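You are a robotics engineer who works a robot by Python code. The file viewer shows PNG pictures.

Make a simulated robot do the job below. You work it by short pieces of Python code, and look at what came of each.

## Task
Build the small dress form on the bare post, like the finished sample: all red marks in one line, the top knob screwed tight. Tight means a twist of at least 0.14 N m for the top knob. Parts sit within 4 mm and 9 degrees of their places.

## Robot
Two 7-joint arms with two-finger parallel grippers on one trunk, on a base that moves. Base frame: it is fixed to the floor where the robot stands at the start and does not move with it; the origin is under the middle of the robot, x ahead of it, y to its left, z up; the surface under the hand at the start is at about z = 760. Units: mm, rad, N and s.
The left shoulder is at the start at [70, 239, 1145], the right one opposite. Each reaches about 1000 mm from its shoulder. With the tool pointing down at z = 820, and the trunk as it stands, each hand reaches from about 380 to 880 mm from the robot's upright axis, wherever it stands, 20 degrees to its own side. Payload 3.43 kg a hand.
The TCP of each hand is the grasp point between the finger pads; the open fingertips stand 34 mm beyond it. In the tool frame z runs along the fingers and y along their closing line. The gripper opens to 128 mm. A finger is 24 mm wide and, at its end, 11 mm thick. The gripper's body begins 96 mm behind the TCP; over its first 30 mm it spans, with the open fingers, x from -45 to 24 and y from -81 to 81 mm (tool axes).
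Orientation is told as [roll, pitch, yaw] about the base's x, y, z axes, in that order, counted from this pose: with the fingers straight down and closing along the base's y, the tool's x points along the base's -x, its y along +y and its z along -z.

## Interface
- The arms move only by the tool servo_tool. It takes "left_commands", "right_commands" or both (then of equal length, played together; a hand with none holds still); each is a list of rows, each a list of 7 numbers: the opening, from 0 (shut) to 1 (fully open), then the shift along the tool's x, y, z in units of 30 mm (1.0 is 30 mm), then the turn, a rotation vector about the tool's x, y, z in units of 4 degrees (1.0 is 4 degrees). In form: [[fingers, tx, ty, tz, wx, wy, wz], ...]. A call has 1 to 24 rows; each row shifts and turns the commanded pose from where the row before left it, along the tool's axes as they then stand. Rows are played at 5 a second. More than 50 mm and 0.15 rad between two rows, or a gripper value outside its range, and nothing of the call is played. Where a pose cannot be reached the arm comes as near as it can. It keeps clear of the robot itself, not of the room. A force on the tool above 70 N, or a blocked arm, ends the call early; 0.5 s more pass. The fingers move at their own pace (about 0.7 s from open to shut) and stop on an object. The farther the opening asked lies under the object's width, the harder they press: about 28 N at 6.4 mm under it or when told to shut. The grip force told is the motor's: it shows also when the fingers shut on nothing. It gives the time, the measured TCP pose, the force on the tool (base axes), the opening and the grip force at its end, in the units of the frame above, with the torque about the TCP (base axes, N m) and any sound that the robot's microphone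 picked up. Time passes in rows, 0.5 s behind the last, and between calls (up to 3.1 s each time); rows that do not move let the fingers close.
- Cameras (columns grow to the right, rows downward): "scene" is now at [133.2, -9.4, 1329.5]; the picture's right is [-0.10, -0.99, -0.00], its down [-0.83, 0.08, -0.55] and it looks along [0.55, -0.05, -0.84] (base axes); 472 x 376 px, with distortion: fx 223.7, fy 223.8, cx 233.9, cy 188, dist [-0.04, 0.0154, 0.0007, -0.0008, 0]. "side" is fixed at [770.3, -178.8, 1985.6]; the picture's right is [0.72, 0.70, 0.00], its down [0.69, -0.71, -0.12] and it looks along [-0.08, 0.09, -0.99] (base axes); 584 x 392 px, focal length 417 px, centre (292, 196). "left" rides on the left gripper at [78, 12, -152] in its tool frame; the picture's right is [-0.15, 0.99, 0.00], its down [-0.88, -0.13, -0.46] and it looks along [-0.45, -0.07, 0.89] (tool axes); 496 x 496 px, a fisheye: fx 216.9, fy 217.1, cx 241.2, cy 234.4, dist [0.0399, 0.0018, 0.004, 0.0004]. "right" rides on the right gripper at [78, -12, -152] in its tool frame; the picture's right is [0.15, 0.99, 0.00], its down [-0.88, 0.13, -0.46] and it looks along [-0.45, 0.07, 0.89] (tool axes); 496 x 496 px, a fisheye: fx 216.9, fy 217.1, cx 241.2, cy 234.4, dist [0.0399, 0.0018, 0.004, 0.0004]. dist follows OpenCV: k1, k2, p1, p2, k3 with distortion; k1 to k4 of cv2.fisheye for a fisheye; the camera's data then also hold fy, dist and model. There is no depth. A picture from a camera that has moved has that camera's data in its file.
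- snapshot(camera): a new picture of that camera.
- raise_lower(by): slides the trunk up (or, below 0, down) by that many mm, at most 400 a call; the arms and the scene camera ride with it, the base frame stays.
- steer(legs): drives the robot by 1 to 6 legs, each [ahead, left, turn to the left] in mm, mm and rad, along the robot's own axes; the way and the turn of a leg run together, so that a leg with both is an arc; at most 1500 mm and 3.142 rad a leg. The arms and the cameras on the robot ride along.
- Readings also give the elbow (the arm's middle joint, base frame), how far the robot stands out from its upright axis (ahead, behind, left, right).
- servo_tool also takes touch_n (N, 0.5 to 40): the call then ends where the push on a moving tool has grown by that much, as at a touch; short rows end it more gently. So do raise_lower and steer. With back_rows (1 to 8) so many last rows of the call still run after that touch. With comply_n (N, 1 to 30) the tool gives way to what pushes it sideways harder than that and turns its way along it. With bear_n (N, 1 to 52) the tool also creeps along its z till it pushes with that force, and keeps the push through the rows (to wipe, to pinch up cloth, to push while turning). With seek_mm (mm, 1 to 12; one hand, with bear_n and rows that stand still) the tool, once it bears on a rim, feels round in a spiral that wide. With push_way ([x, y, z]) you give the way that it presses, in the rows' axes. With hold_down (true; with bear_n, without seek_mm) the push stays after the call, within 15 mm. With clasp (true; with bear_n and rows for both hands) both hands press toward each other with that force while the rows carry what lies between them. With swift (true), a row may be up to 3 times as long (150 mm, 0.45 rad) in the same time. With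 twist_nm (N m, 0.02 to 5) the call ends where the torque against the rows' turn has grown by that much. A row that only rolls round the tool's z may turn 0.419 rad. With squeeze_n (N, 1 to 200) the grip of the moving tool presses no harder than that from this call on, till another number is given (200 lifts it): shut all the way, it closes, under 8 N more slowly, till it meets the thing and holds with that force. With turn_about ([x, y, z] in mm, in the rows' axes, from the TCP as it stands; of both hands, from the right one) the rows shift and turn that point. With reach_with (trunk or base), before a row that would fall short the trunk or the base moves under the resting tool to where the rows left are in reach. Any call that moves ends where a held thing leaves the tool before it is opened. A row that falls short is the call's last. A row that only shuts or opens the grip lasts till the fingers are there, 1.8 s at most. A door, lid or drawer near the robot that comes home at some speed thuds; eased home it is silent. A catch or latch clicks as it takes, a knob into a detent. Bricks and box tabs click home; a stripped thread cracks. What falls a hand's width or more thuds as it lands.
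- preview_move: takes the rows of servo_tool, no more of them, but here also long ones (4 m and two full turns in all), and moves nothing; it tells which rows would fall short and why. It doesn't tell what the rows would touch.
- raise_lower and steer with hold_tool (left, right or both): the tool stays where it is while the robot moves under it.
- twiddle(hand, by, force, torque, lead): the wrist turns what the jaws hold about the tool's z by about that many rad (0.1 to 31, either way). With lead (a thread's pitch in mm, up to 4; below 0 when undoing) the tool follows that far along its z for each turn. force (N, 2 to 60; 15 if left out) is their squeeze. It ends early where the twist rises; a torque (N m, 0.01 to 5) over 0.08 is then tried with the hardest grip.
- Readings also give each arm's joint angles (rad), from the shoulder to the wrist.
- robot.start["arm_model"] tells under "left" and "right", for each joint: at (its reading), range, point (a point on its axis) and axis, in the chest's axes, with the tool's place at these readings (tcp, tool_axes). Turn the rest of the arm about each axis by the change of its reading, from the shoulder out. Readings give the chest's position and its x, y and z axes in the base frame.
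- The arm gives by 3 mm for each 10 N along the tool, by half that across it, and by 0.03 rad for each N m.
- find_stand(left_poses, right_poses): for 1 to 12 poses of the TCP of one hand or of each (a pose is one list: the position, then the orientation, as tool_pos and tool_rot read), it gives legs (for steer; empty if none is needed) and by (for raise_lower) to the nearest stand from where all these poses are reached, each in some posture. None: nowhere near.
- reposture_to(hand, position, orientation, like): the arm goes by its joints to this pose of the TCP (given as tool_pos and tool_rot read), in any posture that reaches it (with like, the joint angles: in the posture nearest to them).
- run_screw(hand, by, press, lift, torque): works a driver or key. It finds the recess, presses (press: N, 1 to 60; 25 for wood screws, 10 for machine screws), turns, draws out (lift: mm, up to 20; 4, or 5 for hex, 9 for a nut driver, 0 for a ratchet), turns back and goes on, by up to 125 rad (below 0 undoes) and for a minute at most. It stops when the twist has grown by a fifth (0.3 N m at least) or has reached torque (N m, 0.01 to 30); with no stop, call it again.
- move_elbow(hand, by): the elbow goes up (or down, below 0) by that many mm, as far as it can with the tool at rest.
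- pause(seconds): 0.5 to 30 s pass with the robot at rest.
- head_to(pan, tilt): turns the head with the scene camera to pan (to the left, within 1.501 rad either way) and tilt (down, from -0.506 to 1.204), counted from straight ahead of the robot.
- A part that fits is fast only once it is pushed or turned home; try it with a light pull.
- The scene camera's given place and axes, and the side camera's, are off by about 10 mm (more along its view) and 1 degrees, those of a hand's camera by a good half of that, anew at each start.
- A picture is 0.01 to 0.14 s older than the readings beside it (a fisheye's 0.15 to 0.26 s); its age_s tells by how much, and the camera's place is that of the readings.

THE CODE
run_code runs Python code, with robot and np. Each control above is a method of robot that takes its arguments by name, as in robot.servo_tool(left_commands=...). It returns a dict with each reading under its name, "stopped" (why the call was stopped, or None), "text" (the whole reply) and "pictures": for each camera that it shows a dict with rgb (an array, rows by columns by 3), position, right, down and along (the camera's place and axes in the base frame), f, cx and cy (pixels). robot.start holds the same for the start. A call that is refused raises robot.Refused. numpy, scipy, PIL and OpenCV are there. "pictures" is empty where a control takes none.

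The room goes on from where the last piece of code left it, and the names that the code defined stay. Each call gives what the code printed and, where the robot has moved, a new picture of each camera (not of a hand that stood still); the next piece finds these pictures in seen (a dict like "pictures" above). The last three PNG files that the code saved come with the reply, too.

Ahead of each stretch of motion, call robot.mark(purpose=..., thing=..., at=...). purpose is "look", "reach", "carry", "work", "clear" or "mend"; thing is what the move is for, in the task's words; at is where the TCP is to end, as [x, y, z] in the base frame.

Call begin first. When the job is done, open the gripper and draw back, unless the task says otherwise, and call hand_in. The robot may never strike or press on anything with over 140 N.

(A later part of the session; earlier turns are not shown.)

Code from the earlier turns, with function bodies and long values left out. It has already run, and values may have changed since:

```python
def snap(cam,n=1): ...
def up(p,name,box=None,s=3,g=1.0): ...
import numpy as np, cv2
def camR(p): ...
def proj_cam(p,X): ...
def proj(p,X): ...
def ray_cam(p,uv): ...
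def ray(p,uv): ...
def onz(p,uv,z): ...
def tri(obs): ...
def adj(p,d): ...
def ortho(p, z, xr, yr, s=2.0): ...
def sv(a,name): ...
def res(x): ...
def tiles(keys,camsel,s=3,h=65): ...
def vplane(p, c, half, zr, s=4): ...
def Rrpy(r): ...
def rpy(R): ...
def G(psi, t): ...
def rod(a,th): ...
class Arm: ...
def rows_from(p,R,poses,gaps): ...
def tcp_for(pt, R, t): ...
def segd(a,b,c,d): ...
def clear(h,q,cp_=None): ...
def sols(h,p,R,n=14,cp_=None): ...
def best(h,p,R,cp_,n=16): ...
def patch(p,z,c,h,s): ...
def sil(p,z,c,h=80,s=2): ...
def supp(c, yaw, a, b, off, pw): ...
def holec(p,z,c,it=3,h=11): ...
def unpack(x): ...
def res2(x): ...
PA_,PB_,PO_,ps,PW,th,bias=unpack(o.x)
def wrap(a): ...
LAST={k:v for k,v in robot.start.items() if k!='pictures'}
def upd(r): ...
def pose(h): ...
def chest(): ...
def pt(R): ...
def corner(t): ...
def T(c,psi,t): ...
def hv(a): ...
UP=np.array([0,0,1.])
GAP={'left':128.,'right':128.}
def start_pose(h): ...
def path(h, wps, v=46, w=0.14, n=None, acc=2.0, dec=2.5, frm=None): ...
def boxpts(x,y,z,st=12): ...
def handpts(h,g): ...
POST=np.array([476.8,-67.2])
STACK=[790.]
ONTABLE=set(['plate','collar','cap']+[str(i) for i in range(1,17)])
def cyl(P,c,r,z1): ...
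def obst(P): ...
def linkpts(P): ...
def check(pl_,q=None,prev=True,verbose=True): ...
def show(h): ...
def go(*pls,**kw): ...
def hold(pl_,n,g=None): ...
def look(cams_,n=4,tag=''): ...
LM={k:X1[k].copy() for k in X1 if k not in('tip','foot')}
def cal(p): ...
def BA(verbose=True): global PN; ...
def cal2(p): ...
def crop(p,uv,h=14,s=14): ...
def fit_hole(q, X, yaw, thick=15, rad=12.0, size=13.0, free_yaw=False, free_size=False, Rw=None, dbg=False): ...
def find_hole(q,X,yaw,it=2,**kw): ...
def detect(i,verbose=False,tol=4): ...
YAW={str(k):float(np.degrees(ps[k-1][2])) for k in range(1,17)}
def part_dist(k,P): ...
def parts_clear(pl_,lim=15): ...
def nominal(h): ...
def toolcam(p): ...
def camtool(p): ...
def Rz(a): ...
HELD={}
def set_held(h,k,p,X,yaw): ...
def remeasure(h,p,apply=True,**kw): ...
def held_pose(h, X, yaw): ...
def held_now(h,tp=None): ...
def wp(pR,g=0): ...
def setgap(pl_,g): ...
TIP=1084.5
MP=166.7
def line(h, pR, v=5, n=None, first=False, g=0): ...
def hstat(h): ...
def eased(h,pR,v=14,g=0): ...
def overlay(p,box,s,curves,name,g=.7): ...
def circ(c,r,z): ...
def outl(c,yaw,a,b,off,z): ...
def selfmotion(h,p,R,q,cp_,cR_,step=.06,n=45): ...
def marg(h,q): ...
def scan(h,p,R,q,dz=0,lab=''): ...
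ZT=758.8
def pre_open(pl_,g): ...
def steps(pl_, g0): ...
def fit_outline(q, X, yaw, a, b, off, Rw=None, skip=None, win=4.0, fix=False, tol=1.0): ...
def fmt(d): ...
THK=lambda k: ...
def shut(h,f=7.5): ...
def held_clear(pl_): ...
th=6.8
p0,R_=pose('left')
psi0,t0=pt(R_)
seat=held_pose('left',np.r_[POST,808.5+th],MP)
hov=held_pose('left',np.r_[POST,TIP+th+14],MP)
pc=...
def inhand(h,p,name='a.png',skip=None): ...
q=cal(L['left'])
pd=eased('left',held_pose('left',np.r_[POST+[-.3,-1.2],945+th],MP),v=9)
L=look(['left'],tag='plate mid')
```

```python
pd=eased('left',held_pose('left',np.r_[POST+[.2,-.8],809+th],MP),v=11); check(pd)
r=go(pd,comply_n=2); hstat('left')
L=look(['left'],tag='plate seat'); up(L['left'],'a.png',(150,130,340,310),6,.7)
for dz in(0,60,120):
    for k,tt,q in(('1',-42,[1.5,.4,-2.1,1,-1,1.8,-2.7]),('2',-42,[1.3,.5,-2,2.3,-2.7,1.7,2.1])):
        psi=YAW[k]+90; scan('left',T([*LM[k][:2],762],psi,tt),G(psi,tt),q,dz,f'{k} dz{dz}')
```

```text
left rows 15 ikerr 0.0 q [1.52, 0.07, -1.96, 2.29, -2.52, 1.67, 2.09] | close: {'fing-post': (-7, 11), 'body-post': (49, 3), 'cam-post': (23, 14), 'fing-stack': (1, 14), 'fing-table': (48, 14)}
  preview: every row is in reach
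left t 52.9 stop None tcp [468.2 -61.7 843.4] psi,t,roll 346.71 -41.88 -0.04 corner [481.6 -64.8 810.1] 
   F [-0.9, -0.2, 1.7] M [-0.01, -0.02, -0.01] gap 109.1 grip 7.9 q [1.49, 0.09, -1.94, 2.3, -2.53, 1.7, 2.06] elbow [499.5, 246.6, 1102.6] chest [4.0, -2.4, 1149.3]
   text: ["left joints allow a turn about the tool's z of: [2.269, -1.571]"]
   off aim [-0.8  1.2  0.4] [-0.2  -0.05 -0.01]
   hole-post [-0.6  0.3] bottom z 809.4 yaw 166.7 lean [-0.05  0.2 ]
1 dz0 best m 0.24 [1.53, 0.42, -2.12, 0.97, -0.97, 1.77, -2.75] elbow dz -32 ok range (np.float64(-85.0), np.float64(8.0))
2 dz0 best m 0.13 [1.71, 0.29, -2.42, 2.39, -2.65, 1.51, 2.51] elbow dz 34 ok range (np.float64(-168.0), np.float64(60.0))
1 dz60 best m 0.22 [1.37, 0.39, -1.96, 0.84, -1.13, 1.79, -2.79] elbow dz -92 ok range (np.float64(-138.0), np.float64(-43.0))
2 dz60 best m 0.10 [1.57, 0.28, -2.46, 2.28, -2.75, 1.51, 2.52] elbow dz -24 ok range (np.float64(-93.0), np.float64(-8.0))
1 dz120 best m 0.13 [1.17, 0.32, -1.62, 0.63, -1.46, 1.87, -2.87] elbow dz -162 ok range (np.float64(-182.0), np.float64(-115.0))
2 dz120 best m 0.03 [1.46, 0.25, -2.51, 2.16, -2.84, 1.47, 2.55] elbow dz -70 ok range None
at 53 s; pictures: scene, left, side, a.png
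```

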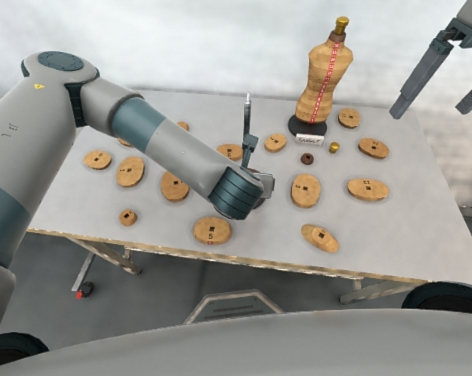

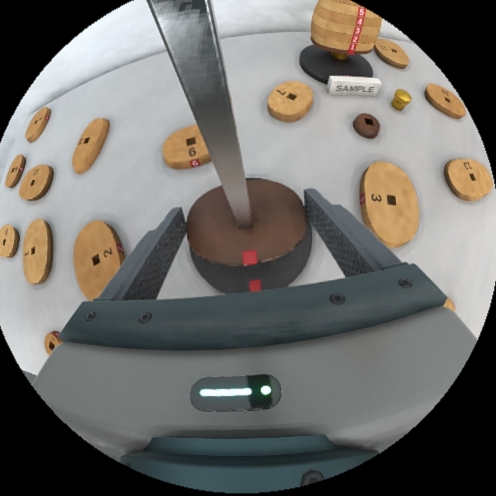

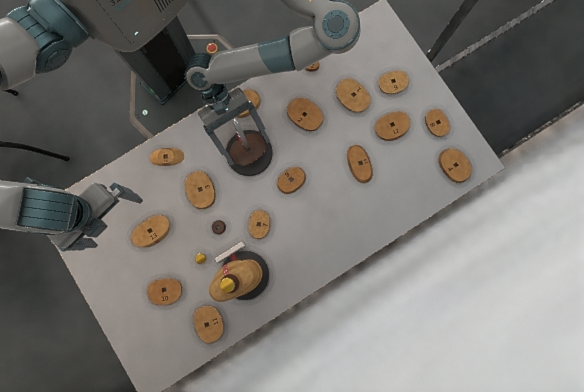

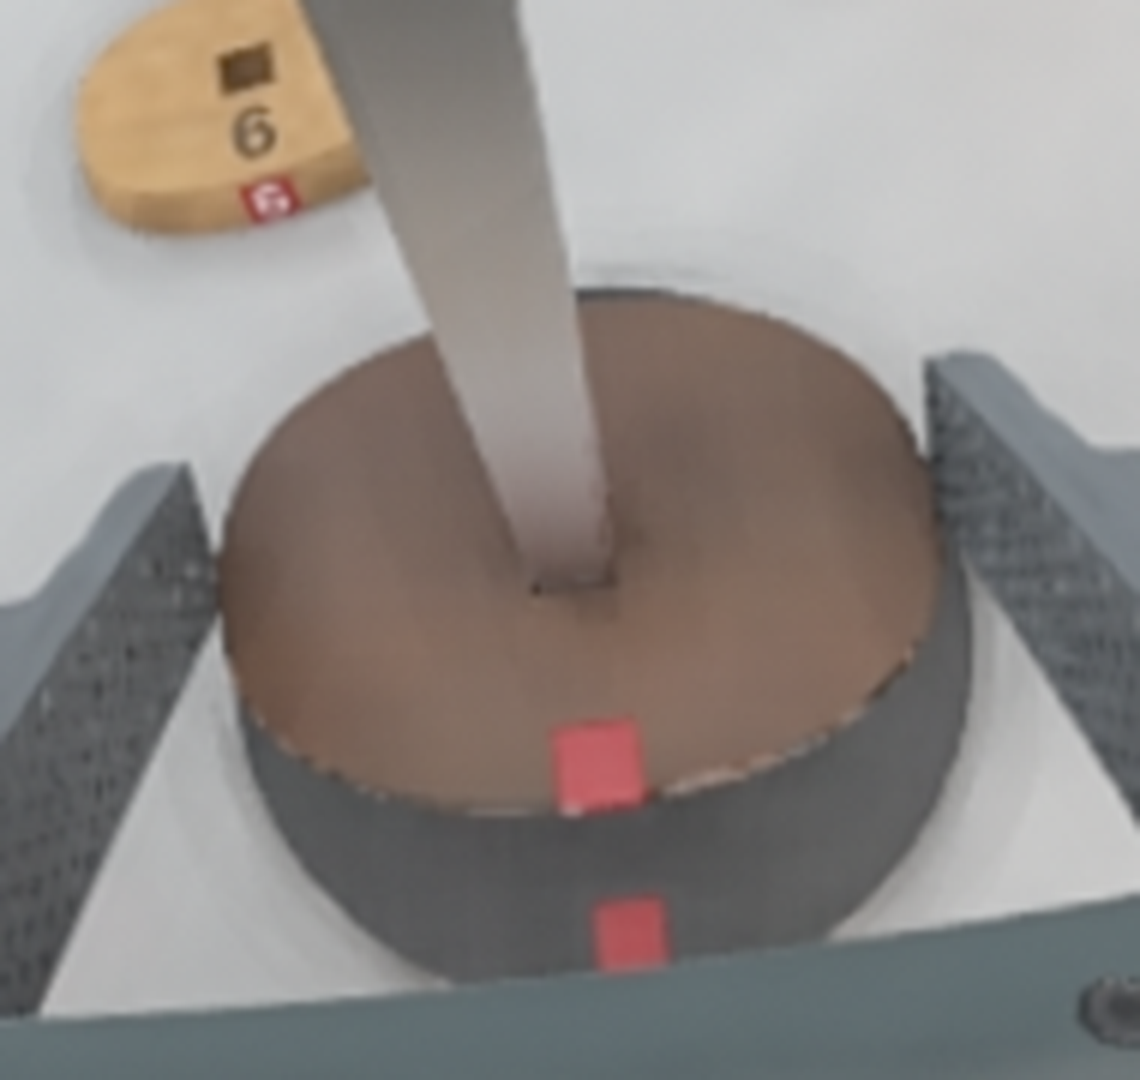

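```python
STACK[0]=815.5; GAP['left']=126; HELD.pop('left',None)
def slice_w(k):
    i=int(k); lo=min(PO_[i]-PB_[i],PO_[i-1]-PB_[i-1]); hi=max(PO_[i]+PB_[i],PO_[i-1]+PB_[i-1]); return hi-lo,(hi+lo)/2
k='1'; w_,o_=slice_w(k); print(w_,o_)
psi=YAW[k]+90; t=-39; cen=np.r_[LM[k][:2],0]+hv(YAW[k])*o_; pre=cen+UP*(ZT+32)-hv(psi)*14
p0,R_=pose('left'); psi0,t0=pt(R_)
pr=path('left',[(T(np.r_[POST,838]+hv(140)*36,320,-41),320,-41,126),(T([490,75,865],265,-39),265,-39,110),(T(pre,psi,t),psi,t,104)],w=.146,acc=1.5,dec=2); steps(pr,126); pre_open(pr,126)
qs=check(pr); parts_clear(pr)
def finger_post(pl_):
    out=[]
    for (p,R),g in zip(pl_['poses'],pl_['gaps']):
        X=p+np.vstack(list(handpts(pl_['h'],g).values()))@R.T; o=obst(X); out.append((round(o['post']),round(o['stack'])))
    print(out[:12])
finger_post(pr)
```

```text
82.39267696865218 -1.4415496359738746
left rows 23 ikerr 1.0019 q [1.24, 0.28, -2.55, 0.05, -2.84, -1.99, 0.07] | close: {'fing-post': (55, 1), 'fing-stack': (4, 0), 'fing-table': (29, 22), 'body-post': (51, 0), 'cam-post': (25, 0)}
  preview: every row is in reach
  parts near: {}
[(25, 4), (31, 4), (43, 12), (53, 21), (58, 28), (58, 34), (58, 41), (65, 50), (78, 63), (97, 78), (118, 93), (132, 104)]
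at 53 s; pictures: scene, side
```

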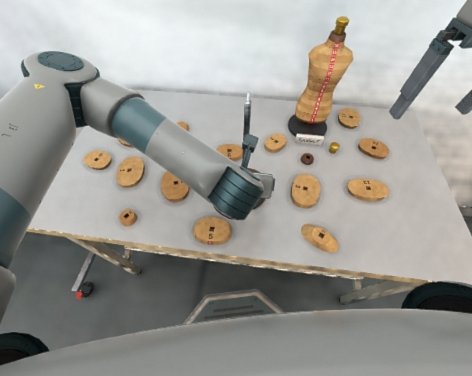

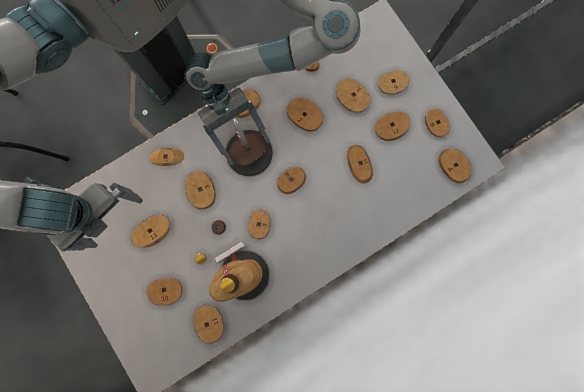

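```python
print(np.round(qs,2)[::2])
pr=path('left',[(T(np.r_[POST,838]+hv(140)*36,320,-40),320,-40,126),(T([490,85,880],265,-26),265,-26,110),(T(pre,psi,t),psi,t,104)],w=.147,acc=1.5,dec=2); steps(pr,126); pre_open(pr,126)
qs=check(pr); parts_clear(pr); finger_post(pr); print(np.round(qs,2))
```

```text
[[ 1.49  0.09 -1.94  2.29 -2.54  1.69  2.06]
 [ 1.55  0.17 -1.97  2.41 -2.59  1.55  1.93]
 [ 1.64  0.33 -2.03  2.48 -2.63  1.25  1.69]
 [ 1.78  0.51 -2.14  2.45 -2.59  0.83  1.36]
 [ 2.01  0.56 -2.4   2.33 -2.42  0.32  0.97]
 [ 2.05  0.58 -2.55  2.22 -2.84 -0.01  1.1 ]
 [ 1.98  0.63 -2.55  2.06 -2.84 -0.28  0.84]
 [ 1.89  0.61 -2.55  1.82 -2.84 -0.63  0.63]
 [ 1.76  0.53 -2.55  1.41 -2.84 -1.14  0.52]
 [ 1.39  0.27 -2.55  0.35 -2.84 -1.99  0.51]
 [ 1.31  0.28 -2.55  0.19 -2.84 -1.99  0.25]
 [ 1.24  0.28 -2.55  0.05 -2.84 -1.99  0.07]]
left rows 23 ikerr 0.0001 q [1.58, 0.44, -2.09, 1.01, -0.98, 1.77, -2.72] | close: {'fing-post': (55, 1), 'fing-stack': (4, 0), 'fing-table': (29, 22), 'body-post': (51, 0), 'cam-post': (25, 0)}
  preview: every row is in reach
  parts near: {}
[(25, 4), (31, 4), (43, 12), (51, 21), (56, 29), (58, 38), (59, 47), (68, 60), (81, 74), (95, 89), (112, 105), (130, 115)]
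[[ 1.49  0.09 -1.94  2.29 -2.54  1.69  2.06]
 [ 1.51  0.12 -1.95  2.34 -2.55  1.64  2.02]
 [ 1.55  0.18 -1.97  2.41 -2.58  1.54  1.92]
 [ 1.6   0.25 -1.99  2.45 -2.6   1.4   1.81]
 [ 1.66  0.34 -2.02  2.47 -2.59  1.23  1.67]
 [ 1.74  0.42 -2.06  2.46 -2.53  1.02  1.49]
 [ 1.84  0.48 -2.13  2.43 -2.41  0.81  1.29]
 [ 1.98  0.49 -2.25  2.37 -2.24  0.59  1.04]
 [ 2.15  0.43 -2.44  2.31 -2.01  0.34  0.75]
 [ 2.22  0.4  -2.54  2.24 -1.4   0.23  0.01]
 [ 2.13  0.55 -2.39  2.17 -1.19  0.48 -0.4 ]
 [ 2.05  0.63 -2.29  2.1  -1.09  0.64 -0.68]
 [ 1.99  0.68 -2.23  2.02 -1.01  0.78 -0.93]
 [ 1.94  0.7  -2.17  1.94 -0.96  0.9  -1.16]
 [ 1.89  0.71 -2.14  1.85 -0.92  1.02 -1.37]
 [ 1.85  0.7  -2.11  1.76 -0.89  1.13 -1.57]
 [ 1.81  0.68 -2.09  1.66 -0.88  1.24 -1.76]
 [ 1.77  0.66 -2.07  1.56 -0.88  1.35 -1.95]
 [ 1.72  0.62 -2.07  1.44 -0.88  1.46 -2.13]
 [ 1.68  0.57 -2.07  1.32 -0.9   1.56 -2.32]
 [ 1.64  0.51 -2.07  1.18 -0.93  1.66 -2.51]
 [ 1.6   0.46 -2.09  1.06 -0.97  1.74 -2.66]
 [ 1.58  0.44 -2.09  1.01 -0.98  1.77 -2.72]]
at 53 s; pictures: scene, side
```

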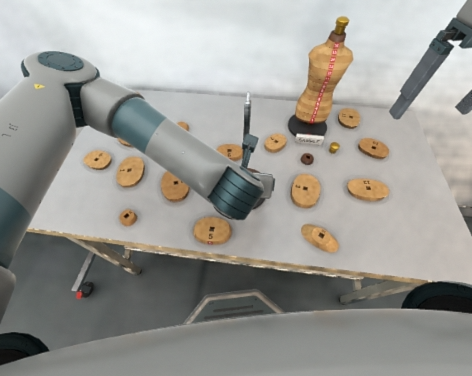

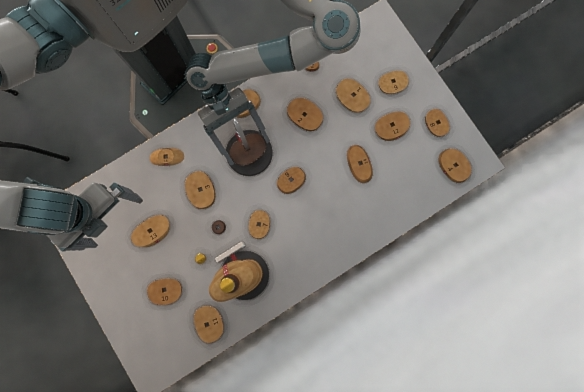

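```python
robot.mark(purpose='reach',thing='slice 1',at=[float(v) for v in T(pre,psi,t)])
r=go(pr)
def survey(h,k,name='a.png',extra=('scene','side')):
    L=look([h]+list(extra),tag='pre '+k); q=cal(L[h]); i=int(k)
    rh=find_hole(q,LM[k],YAW[k],thick=15,rad=11.5,size=12.6,free_yaw=True); print('hole',fmt(rh),'LM',LM[k].round(1))
    ro=fit_outline(q,rh['X'],YAW[k],PA_[i],PB_[i],PO_[i]); print('rim',fmt(ro),'off',round((ro['C']-rh['X'])@hv(ro['yaw']),1),round((ro['C']-rh['X'])@hv(ro['yaw']+90),1),'model',round(YAW[k],1),round(PA_[i],1),round(PB_[i],1),round(PO_[i],1))
    uv=proj(q,rh['X'])[0].astype(int); overlay(q,(uv[0]-85,uv[1]-70,uv[0]+85,uv[1]+70),5,[(ro['rim'],(255,0,0))],name); return L,rh,ro
L,rh,ro=survey('left','1')
```

```text
left t 58.5 stop None tcp [608.2 278.2 826.1] psi,t,roll 177.19 -39.13 0.0 corner [596.1 278.8 792.2] 
   F [0.2, 0.5, 0.4] M [0.0, 0.0, 0.01] gap 104.1 grip 0.1 q [1.58, 0.46, -2.04, 1.04, -1.02, 1.79, -2.69] elbow [464.9, 405.4, 1131.9] chest [3.3, -0.6, 1144.8]
   text: ["left joints allow a turn about the tool's z of: [0.349, -5.76]"]
   off aim [-0.8 -0.1  1.3] [0.01 0.13 0.22]
hole {'X': [583.53, 281.86, 773.63], 'yaw': 88.06, 'size': 12.6, 'sig': 0.68, 'rel': 0.05, 'n': 384} LM [583.1 281.1 773.6]
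rim {'C': [583.31, 279.32, 773.63], 'yaw': 87.76, 'a': 56.45, 'b': 40.31, 'med': 0.28, 'n': 90} off -2.5 0.1 model 87.0 56.6 40.3 -2.3
at 59 s; pictures: scene, left, side, a.png
```

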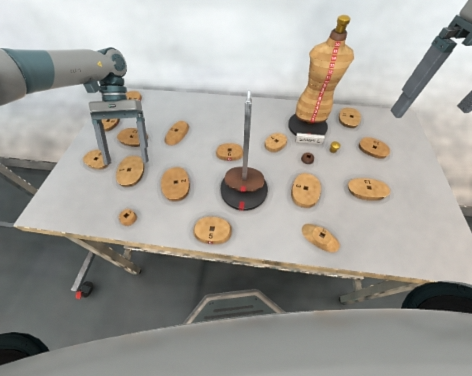

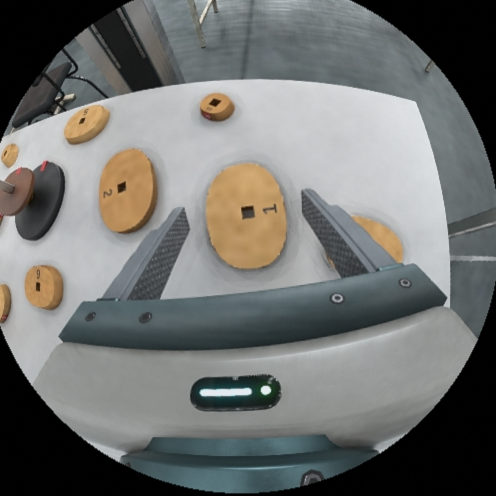

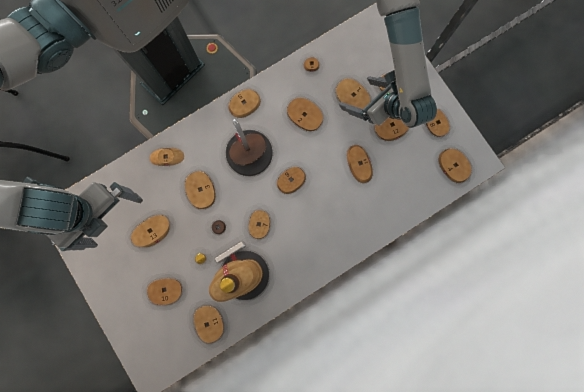

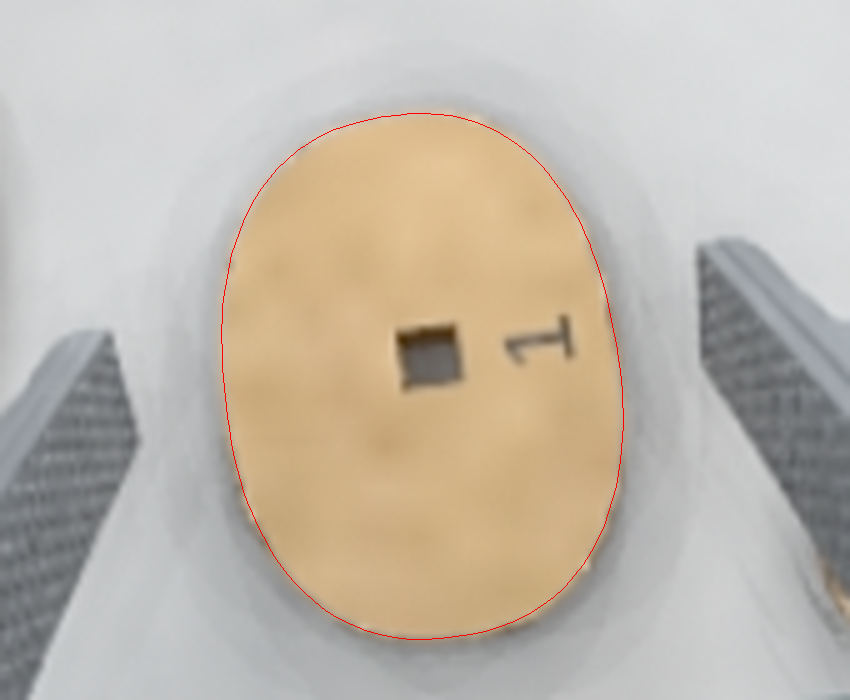

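```python
def grasp(h,k,rh,ro,dpsi,t,g,zc=761.8,fw=0.0,name='a.png'):
    i=int(k); w_,o_=slice_w(k); yaw=ro['yaw']; psi=yaw+dpsi
    Xm=(rh['X']+LM[k])/2; cen=Xm+hv(yaw)*o_+hv(psi)*fw; cen[2]=zc
    pg=setgap(path(h,[(T(cen,psi,t),psi,t,g)],v=11),g); parts_clear(pg)
    robot.mark(purpose='reach',thing='slice '+k,at=[float(v) for v in T(cen,psi,t)])
    r=go(pg)
    if r['stopped']: return
    shut(h); ONTABLE.discard(k)
    L=look([h],tag='grip '+k); q=cal(L[h])
    rh2=find_hole(q,rh['X'],yaw,thick=15,rad=11.5,size=12.6,free_yaw=True,it=3); print('hole',fmt(rh2))
    ro2=fit_outline(q,rh2['X'],yaw,ro['a'],ro['b'],(ro['C']-rh['X'])@hv(yaw)); print('rim',fmt(ro2),'expected width',round(w_,1))
    set_held(h,k,L[h],rh2['X'],ro2['yaw']); HELD[h]['ab']=(ro2['a'],ro2['b'],(ro2['C']-rh2['X'])@hv(ro2['yaw'])); HELD[h]['C']=HELD[h]['X']+(ro2['C']-rh2['X'])@camtool(L[h])[1]
    overlay(q,(160,135,330,295),5,[(ro2['rim'],(255,0,0))],name)
grasp('left','1',rh,ro,90,-39,104)
```

```text
parts near: {'1': (np.float64(10.1), 4)}
left t 60.0 stop None tcp [595.1 281.1 794.9] psi,t,roll 177.49 -38.9 0.13 corner [583.1 281.7 760.9] 
   F [0.2, -0.1, -0.2] M [-0.01, 0.01, -0.02] gap 104.1 grip 0.1 q [1.54, 0.48, -2.04, 1.08, -1.04, 1.73, -2.67] elbow [463.9, 412.2, 1117.8] chest [3.3, -0.5, 1144.8]
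   text: ["left joints allow a turn about the tool's z of: [0.349, -5.76]"]
   off aim [-0.2  1.5 -0.9] [ 0.13 -0.1  -0.28]
left t 62.2 stop None tcp [596.3 280.5 794.6] psi,t,roll 177.48 -39.25 0.35 corner [584.1 281.2 760.7] 
   F [-1.4, -0.1, 1.7] M [0.02, 0.04, -0.01] gap 80.2 grip 6.0 q [1.54, 0.48, -2.04, 1.07, -1.04, 1.74, -2.67] elbow [462.2, 411.3, 1117.5] chest [3.0, -0.6, 1144.9]
   text: ["left joints allow a turn about the tool's z of: [0.349, -5.76]"]
hole {'X': [584.42, 285.24, 773.63], 'yaw': 87.85, 'size': 12.6, 'sig': 0.67, 'rel': 0.05, 'n': 539}
rim {'C': [584.31, 282.66, 773.63], 'yaw': 87.77, 'a': 56.28, 'b': 40.42, 'med': 0.36, 'n': 90} expected width 82.4
at 62 s; pictures: scene, left, side, a.png
```

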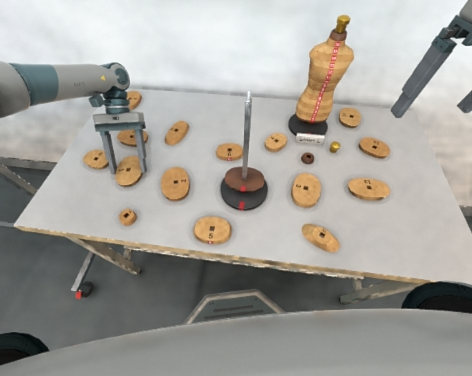

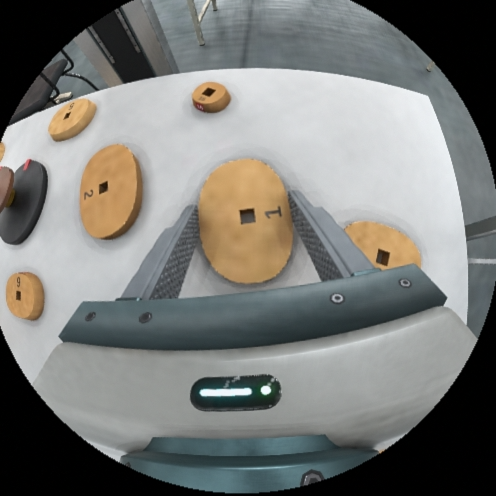

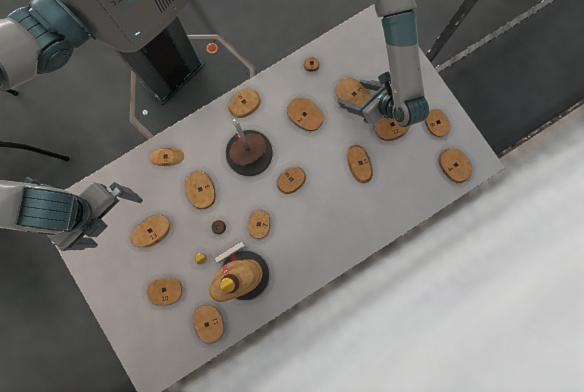

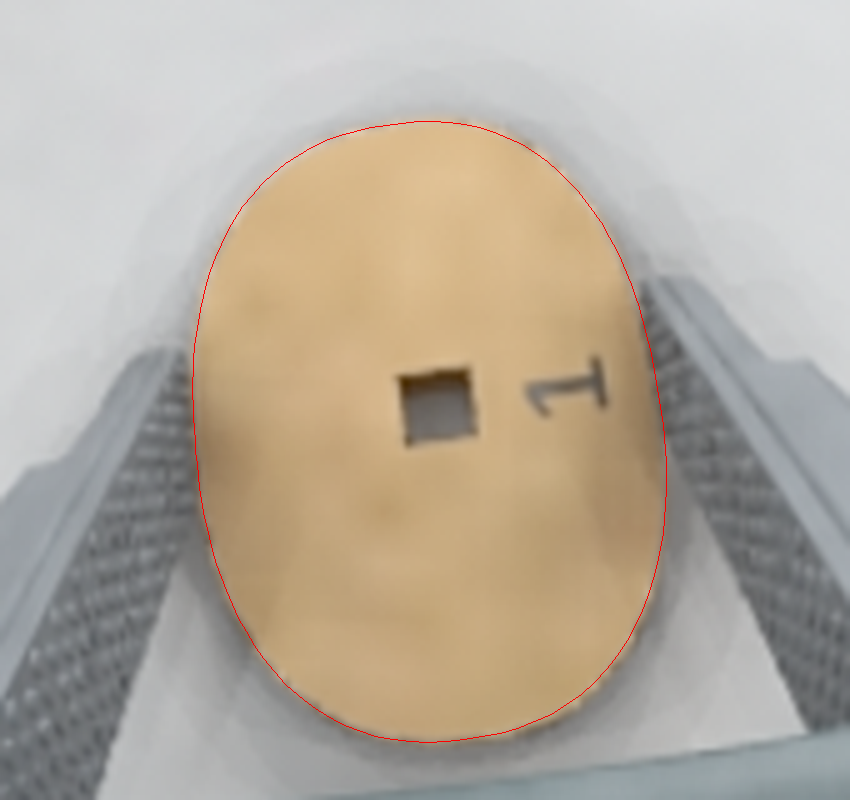

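```python
def SEAT(k): return 815.6+15*(int(k)-1)
def hover(h,off=14): return held_pose(h,np.r_[POST,TIP+HELD[h]['th']+off],MP)
def inhand(h,p,name='a.png',apply=True):
    H=HELD[h]; q=toolcam(p); a,b,o=H['ab']
    ro=fit_outline(q,H['X'],0,a,b,o,Rw=H['R']); d=(ro['C']-H['C'])@H['R']
    print('  in hand: shift',d.round(2),'yaw',round(ro['yaw'],2),'da,db',round(ro['a']-a,2),round(ro['b']-b,2),'med',round(ro['med'],2))
    overlay(q,(160,135,330,295),5,[(ro['rim'],(255,0,0))],name); return d,ro
hov=hover('left'); p0,R_=pose('left'); psi0,t0=pt(R_); g=LAST['left_finger_gap']; GAP['left']=g
pc=path('left',[(p0+np.array([-8,-4,50]),psi0+4,t0,g),(np.array([555,150,1040.]),222,t0,g),(hov[0]+np.array([22,85,12]),248,t0,g),wp(hov,g)],v=44)
qs=check(pc); held_clear(pc); parts_clear(pc); setgap(pc,0)
robot.mark(purpose='carry',thing='slice 1',at=[float(v) for v in held_pose('left',np.r_[POST,SEAT(1)+15],MP)[0]])
r=go(pc,squeeze_n=11); hstat('left')
L=look(['left','scene'],tag='hover 1'); d,ro=inhand('left',L['left']); up(L['scene'],'b.png',(170,30,310,150),7,.7)
```

```text
left rows 15 ikerr 0.0 q [2.23, 0.45, -1.96, 1.89, -0.55, 0.79, -0.79] | close: {'fing-table': (15, 0), 'fing-post': (36, 14)}
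  preview: every row is in reach
  held near: {'table': (12, 0), 'post': (13, 14)}
  parts near: {}
left t 65.8 stop None tcp [ 484.1  -53.1 1135.1] psi,t,roll 256.38 -39.25 -0.35 corner [ 481.4  -65.  1101.2] 
   F [0.7, 0.5, 0.9] M [-0.02, 0.01, -0.02] gap 79.8 grip 10.4 q [2.25, 0.45, -1.98, 1.92, -0.54, 0.76, -0.8] elbow [385.7, 401.4, 1388.2] chest [2.8, -0.9, 1150.5]
   text: ["left joints allow a turn about the tool's z of: [2.618, -4.538]"]
   off aim [-2.   0.5 -0. ] [-0.15 -0.33 -0.11]
   hole-post [-1.8  0.5] bottom z 1098.4 yaw 166.6 lean [-0.69  0.23]
  in hand: shift [ 0.01 -0.27  0.  ] yaw -0.24 da,db 0.11 -0.0 med 0.25
at 66 s; pictures: scene, left, side, a.png, b.png
```

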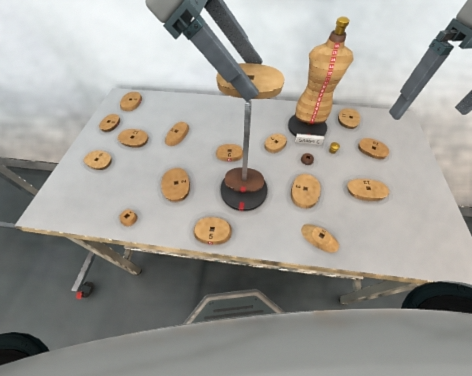

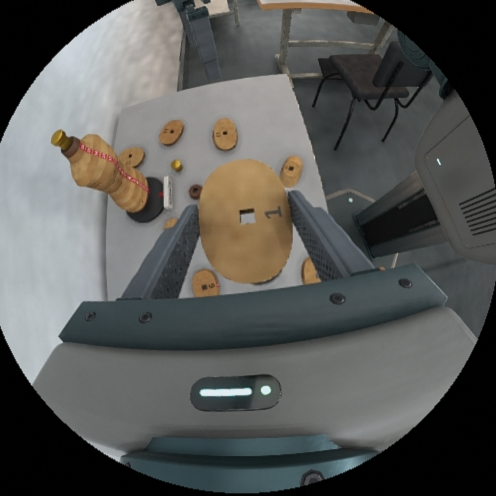

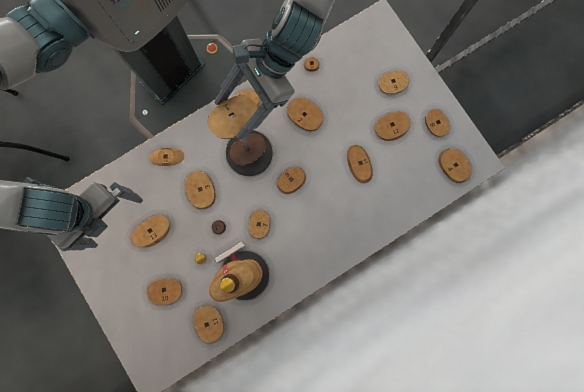

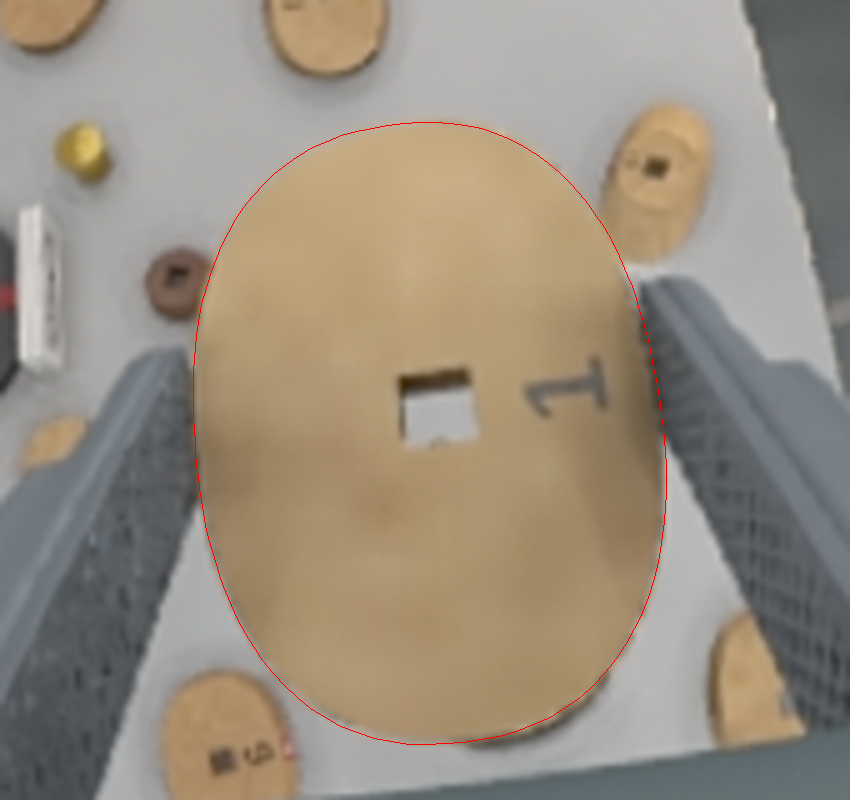

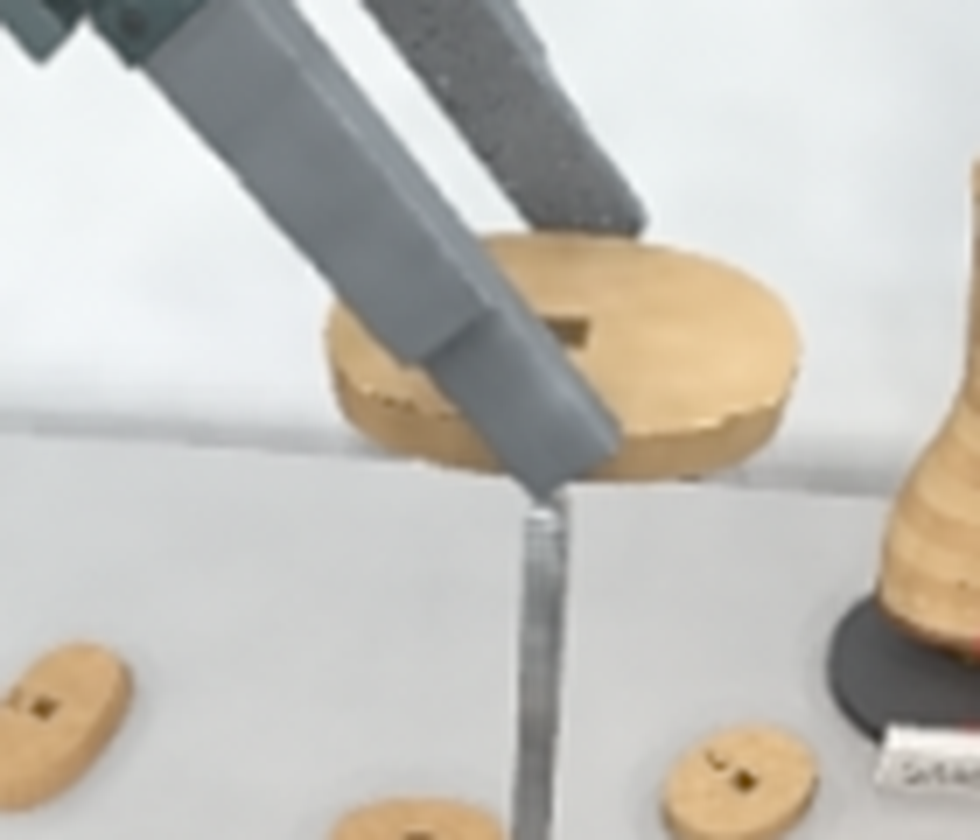

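```python
pd=eased('left',held_pose('left',np.r_[POST,SEAT(1)+15],MP),v=20); qs=check(pd,prev=False); print(np.round(qs,2)[::2])
```

```text
left rows 17 ikerr 0.0 q [1.85, 0.32, -2.29, 1.94, -0.84, 0.31, -0.9] | close: {'fing-post': (-6, 3), 'body-post': (47, 9), 'cam-post': (16, 13), 'fing-stack': (3, 16), 'fing-table': (56, 16)}
[[ 2.23  0.45 -1.99  1.91 -0.55  0.75 -0.81]
 [ 2.19  0.44 -2.02  1.94 -0.58  0.69 -0.81]
 [ 2.15  0.43 -2.07  1.97 -0.63  0.62 -0.82]
 [ 2.1   0.41 -2.11  1.99 -0.67  0.55 -0.83]
 [ 2.05  0.4  -2.15  2.   -0.71  0.49 -0.84]
 [ 2.    0.38 -2.2   1.99 -0.75  0.43 -0.86]
 [ 1.94  0.35 -2.24  1.98 -0.79  0.37 -0.87]
 [ 1.88  0.33 -2.27  1.96 -0.82  0.33 -0.89]
 [ 1.85  0.32 -2.29  1.94 -0.84  0.31 -0.9 ]]
at 66 s; pictures: none, as the robot has not moved
```

```python
def thread(h,k,zb=1046,dxy=(0,0),v=15,dz=0.3):
    th=HELD[h]['th']; seat=SEAT(k) if k.isdigit() else SEAT(17)
    zb=max(zb,seat+dz)
    r=go(line(h,held_pose(h,np.r_[POST+dxy,zb+th],MP),v=5,first=2),touch_n=5); hstat(h)
    X,_,_=held_now(h)
    if r['stopped'] and X[2]-th>1056: print('CAUGHT HIGH'); return False
    if X[2]-th<seat+2: return True
    r=go(eased(h,held_pose(h,np.r_[POST+dxy,seat+dz+th],MP),v=v),comply_n=2); hstat(h)
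    return r['stopped'] is None
ok=thread('left','1')
L=look(['left'],tag='seat 1'); d,ro=inhand('left',L['left'])
```

```text
left t 68.5 stop None tcp [ 487.   -54.  1082.6] psi,t,roll 256.83 -39.08 0.36 corner [ 484.   -65.7 1048.6] 
   F [-0.2, 2.5, 1.2] M [0.02, 0.03, -0.01] gap 79.8 grip 10.3 q [2.19, 0.44, -2.04, 1.96, -0.59, 0.67, -0.8] elbow [404.8, 390.7, 1370.0] chest [2.7, -0.5, 1150.4]
   text: ["left joints allow a turn about the tool's z of: [2.618, -4.712]"]
   off aim [ 0.9 -0.4 -0. ] [ 0.1  -0.04  0.34]
   hole-post [ 1.  -0.4] bottom z 1045.9 yaw 167.0 lean [-0.04 -0.1 ]
left t 72.6 stop None tcp [486.1 -53.7 854.2] psi,t,roll 256.4 -39.02 0.18 corner [483.2 -65.4 820.2] 
   F [4.0, 1.8, 3.1] M [0.0, -0.04, -0.01] gap 79.7 grip 10.2 q [1.86, 0.33, -2.28, 1.97, -0.9, 0.3, -0.84] elbow [473.5, 356.9, 1245.1] chest [3.2, -0.8, 1150.4]
   text: ["left joints allow a turn about the tool's z of: [2.443, -5.061]"]
   off aim [-0.  -0.1  1.7] [ 0.11 -0.22 -0.09]
   hole-post [ 0. -0.] bottom z 817.5 yaw 166.6 lean [-0.22 -0.11]
  in hand: shift [-0.   -0.71 -0.  ] yaw 0.08 da,db -0.1 -0.2 med 0.22
at 73 s; pictures: scene, left, side, a.png
```

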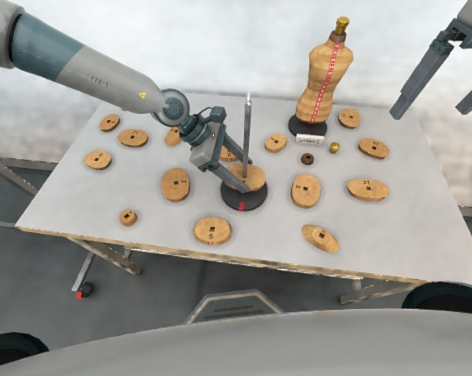

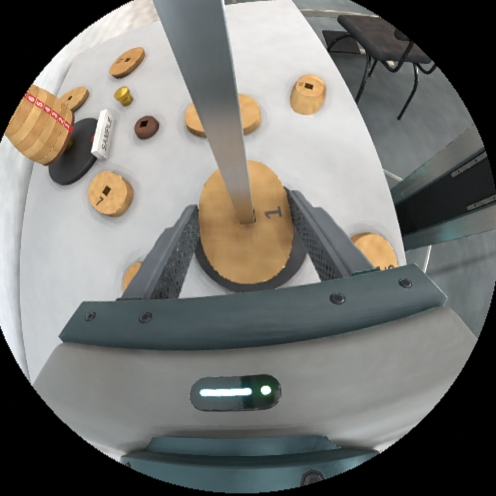

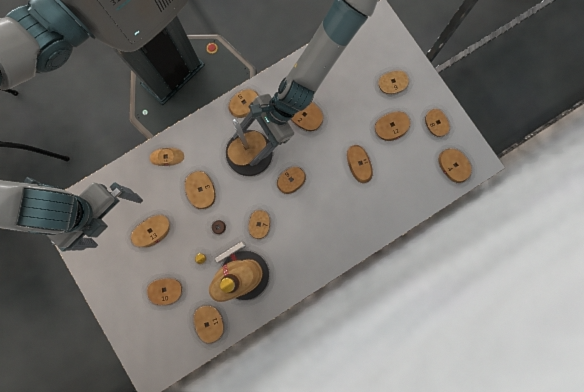

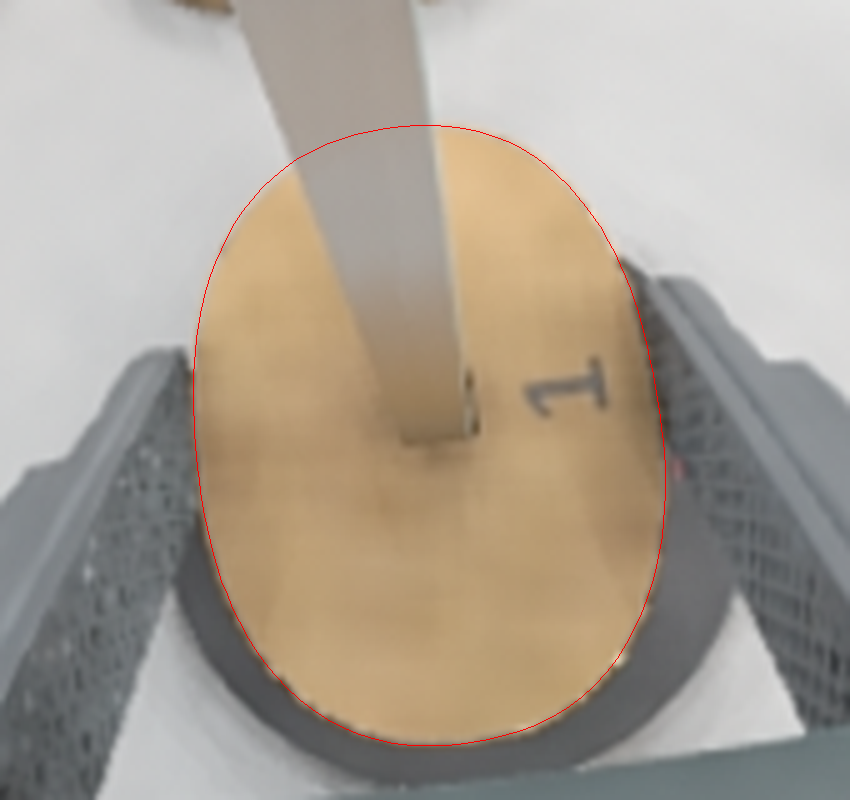

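```python
def pregrasp(k,dpsi,t,up_=32,back=14):
    w_,o_=slice_w(k); psi=YAW[k]+dpsi; cen=np.r_[LM[k][:2],0]+hv(YAW[k])*o_; pre=cen+UP*(ZT+up_)+hv(psi)*back*np.sign(t)
    return (T(pre,psi,t),psi,t,min(127,round(w_+20)))
def released(h,k): HELD.pop(h,None); STACK[0]=SEAT(k)+15
released('left','1'); GAP['left']=102
p0,R_=pose('left'); psi0,t0=pt(R_); W=pregrasp('2',90,-39)
pr=path('left',[(p0+hv(77)*45+UP*25,psi0+6,t0,102),(T([520,80,835],310,-36),310,-36,104),W]); steps(pr,102); pre_open(pr,102)
qs=check(pr); parts_clear(pr); finger_post(pr); print(np.round(qs,2))
```

```text
left rows 17 ikerr 0.0001 q [1.46, 0.52, -1.99, 2.45, 0.56, -1.71, -1.02] | close: {'fing-post': (40, 1), 'fing-stack': (-10, 0), 'fing-table': (29, 16), 'body-post': (47, 0), 'cam-post': (16, 0)}
  preview: every row is in reach
  parts near: {}
[(16, -10), (31, -1), (44, 16), (53, 24), (62, 29), (69, 31), (73, 32), (78, 34), (83, 38), (90, 42), (99, 49), (105, 57)]
[[ 1.84  0.33 -2.27  1.95 -0.89  0.32 -0.85]
 [ 1.87  0.37 -2.28  1.97 -0.89  0.32 -0.83]
 [ 1.94  0.43 -2.35  2.03 -0.89  0.26 -0.78]
 [ 2.03  0.42 -2.49  2.1  -0.91  0.11 -0.67]
 [ 2.07  0.43 -2.55  2.16  0.94 -0.07 -2.41]
 [ 1.99  0.55 -2.42  2.21  0.93 -0.28 -2.37]
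 [ 1.92  0.63 -2.31  2.26  0.87 -0.46 -2.26]
 [ 1.85  0.68 -2.23  2.3   0.8  -0.62 -2.12]
 [ 1.8   0.7  -2.17  2.34  0.73 -0.76 -1.97]
 [ 1.75  0.71 -2.12  2.38  0.67 -0.9  -1.83]
 [ 1.7   0.7  -2.09  2.41  0.62 -1.04 -1.68]
 [ 1.65  0.69 -2.06  2.44  0.59 -1.18 -1.54]
 [ 1.6   0.66 -2.04  2.45  0.56 -1.32 -1.4 ]
 [ 1.56  0.62 -2.03  2.46  0.55 -1.45 -1.27]
 [ 1.51  0.57 -2.01  2.46  0.55 -1.59 -1.13]
 [ 1.48  0.53 -2.    2.45  0.55 -1.68 -1.05]
 [ 1.46  0.52 -1.99  2.45  0.56 -1.71 -1.02]]
at 73 s; pictures: scene, side
```

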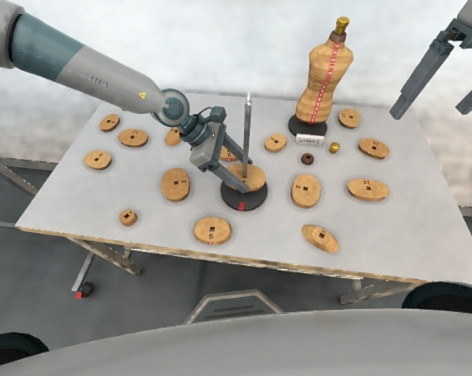

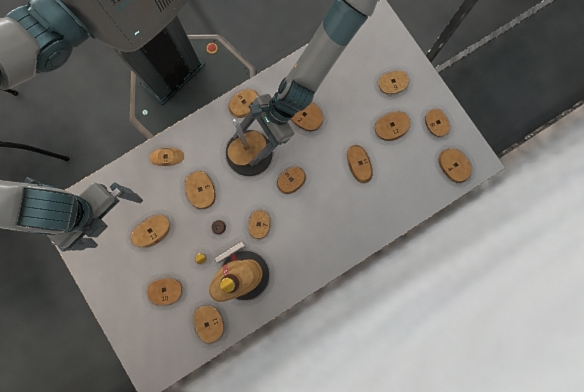

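```python
for zt,tm,zz in((30,-20,880),(45,-25,900),(30,-15,850)):
    pr=path('left',[(p0+hv(77)*40+UP*zt,psi0+4,t0+6,102),(T([520,85,zz],305,tm),305,tm,104),W]); steps(pr,102); pre_open(pr,102)
    qs=check(pr,prev=False); finger_post(pr); print(np.round(qs,2)[:,4:].T)
```

```text
left rows 18 ikerr 0.0001 q [1.75, 0.34, -2.34, 2.45, -2.54, 1.5, 2.45] | close: {'fing-post': (40, 0), 'fing-stack': (-10, 0), 'fing-table': (29, 17), 'body-post': (47, 0), 'cam-post': (16, 0)}
[(16, -10), (23, 1), (40, 23), (54, 40), (62, 51), (70, 58), (79, 63), (85, 67), (89, 69), (95, 71), (101, 71), (105, 71)]
[[-0.89 -0.89 -0.89 -0.88 -1.07 -1.31 -1.43 -1.55 -1.69 -1.84 -1.98 -2.1
  -2.22 -2.33 -2.43 -2.5  -2.53 -2.54]
 [ 0.32  0.33  0.32  0.26  0.25  0.31  0.33  0.36  0.4   0.45  0.56  0.68
   0.82  0.98  1.15  1.33  1.45  1.5 ]
 [-0.85 -0.81 -0.72 -0.6  -0.29  0.06  0.31  0.57  0.83  1.1   1.33  1.55
   1.75  1.95  2.13  2.31  2.41  2.45]]
left rows 18 ikerr 0.0001 q [1.72, 0.37, -2.3, 2.45, -2.54, 1.52, 2.41] | close: {'fing-post': (40, 0), 'fing-stack': (-10, 0), 'fing-table': (29, 17), 'body-post': (47, 0), 'cam-post': (16, 0)}
[(16, -10), (21, 3), (37, 33), (55, 53), (65, 66), (74, 76), (80, 82), (85, 86), (89, 88), (94, 88), (101, 86), (106, 82)]
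[[-0.89 -0.89 -0.87 -0.87 -0.86 -1.19 -1.45 -1.65 -1.83 -1.96 -2.07 -2.17
  -2.27 -2.36 -2.44 -2.51 -2.54 -2.54]
 [ 0.32  0.33  0.36  0.3   0.22  0.24  0.27  0.31  0.37  0.49  0.62  0.75
   0.89  1.04  1.21  1.37  1.48  1.52]
 [-0.85 -0.82 -0.75 -0.63 -0.51 -0.07  0.3   0.62  0.92  1.14  1.35  1.54
   1.74  1.92  2.1   2.27  2.37  2.41]]
left rows 19 ikerr 0.0001 q [1.77, 0.33, -2.36, 2.45, -2.54, 1.48, 2.47] | close: {'fing-post': (40, 0), 'fing-stack': (-10, 0), 'fing-table': (29, 18), 'body-post': (47, 0), 'cam-post': (16, 0)}
[(16, -10), (23, 1), (39, 20), (48, 28), (51, 32), (55, 35), (62, 38), (73, 41), (86, 44), (91, 48), (96, 51), (101, 56)]
[[-0.89 -0.89 -0.89 -0.89 -1.12 -1.31 -1.39 -1.46 -1.54 -1.65 -1.79 -1.94
  -2.08 -2.21 -2.33 -2.43 -2.5  -2.53 -2.54]
 [ 0.32  0.33  0.32  0.25  0.27  0.32  0.35  0.39  0.43  0.45  0.49  0.56
   0.68  0.81  0.97  1.13  1.32  1.44  1.48]
 [-0.85 -0.82 -0.73 -0.6  -0.26  0.04  0.25  0.44  0.64  0.87  1.12  1.37
   1.59  1.79  1.99  2.16  2.33  2.43  2.47]]
at 73 s; pictures: none, as the robot has not moved
```

```python
W=pregrasp('2',90,-39,back=6)
pr=path('left',[(p0+hv(77)*42+UP*30,psi0+4,t0+6,102),(T([520,85,870],305,-19),305,-19,104),W]); steps(pr,102); pre_open(pr,102)
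qs=check(pr); finger_post(pr)
robot.mark(purpose='reach',thing='slice 2',at=[float(v) for v in W[0]])
r=go(pr)
L,rh,ro=survey('left','2')
```

```text
left rows 18 ikerr 0.0001 q [1.76, 0.35, -2.34, 2.43, -2.54, 1.47, 2.43] | close: {'fing-post': (40, 0), 'fing-stack': (-10, 0), 'fing-table': (29, 17), 'body-post': (47, 0), 'cam-post': (16, 0)}
  preview: every row is in reach
[(16, -10), (24, 0), (42, 22), (54, 37), (60, 46), (67, 51), (75, 55), (85, 58), (89, 61), (95, 63), (100, 65), (105, 67)]
left t 77.5 stop None tcp [500.  134.3 822.7] psi,t,roll 5.79 -38.62 0.04 corner [511.8 135.5 788.6] 
   F [0.1, -0.2, 0.4] M [-0.01, 0.01, 0.0] gap 101.8 grip 0.1 q [1.62, 0.46, -2.16, 2.44, -2.56, 1.59, 2.26] elbow [465.5, 407.5, 1148.1] chest [3.9, -0.4, 1148.1]
   text: ["left joints allow a turn about the tool's z of: [5.585, -1.571]"]
   off aim [-0.4 -0.2 -2.1] [-0.08  0.38 -0.1 ]
hole {'X': [519.13, 133.74, 773.65], 'yaw': -84.32, 'size': 12.6, 'sig': 0.58, 'rel': 0.05, 'n': 411} LM [518.6 133.7 773.6]
rim {'C': [518.7, 136.48, 773.65], 'yaw': -83.04, 'a': 56.69, 'b': 40.66, 'med': 0.31, 'n': 90} off -2.8 -0.1 model -84.1 56.7 41.3 -2.7
at 77 s; pictures: scene, left, side, a.png
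```

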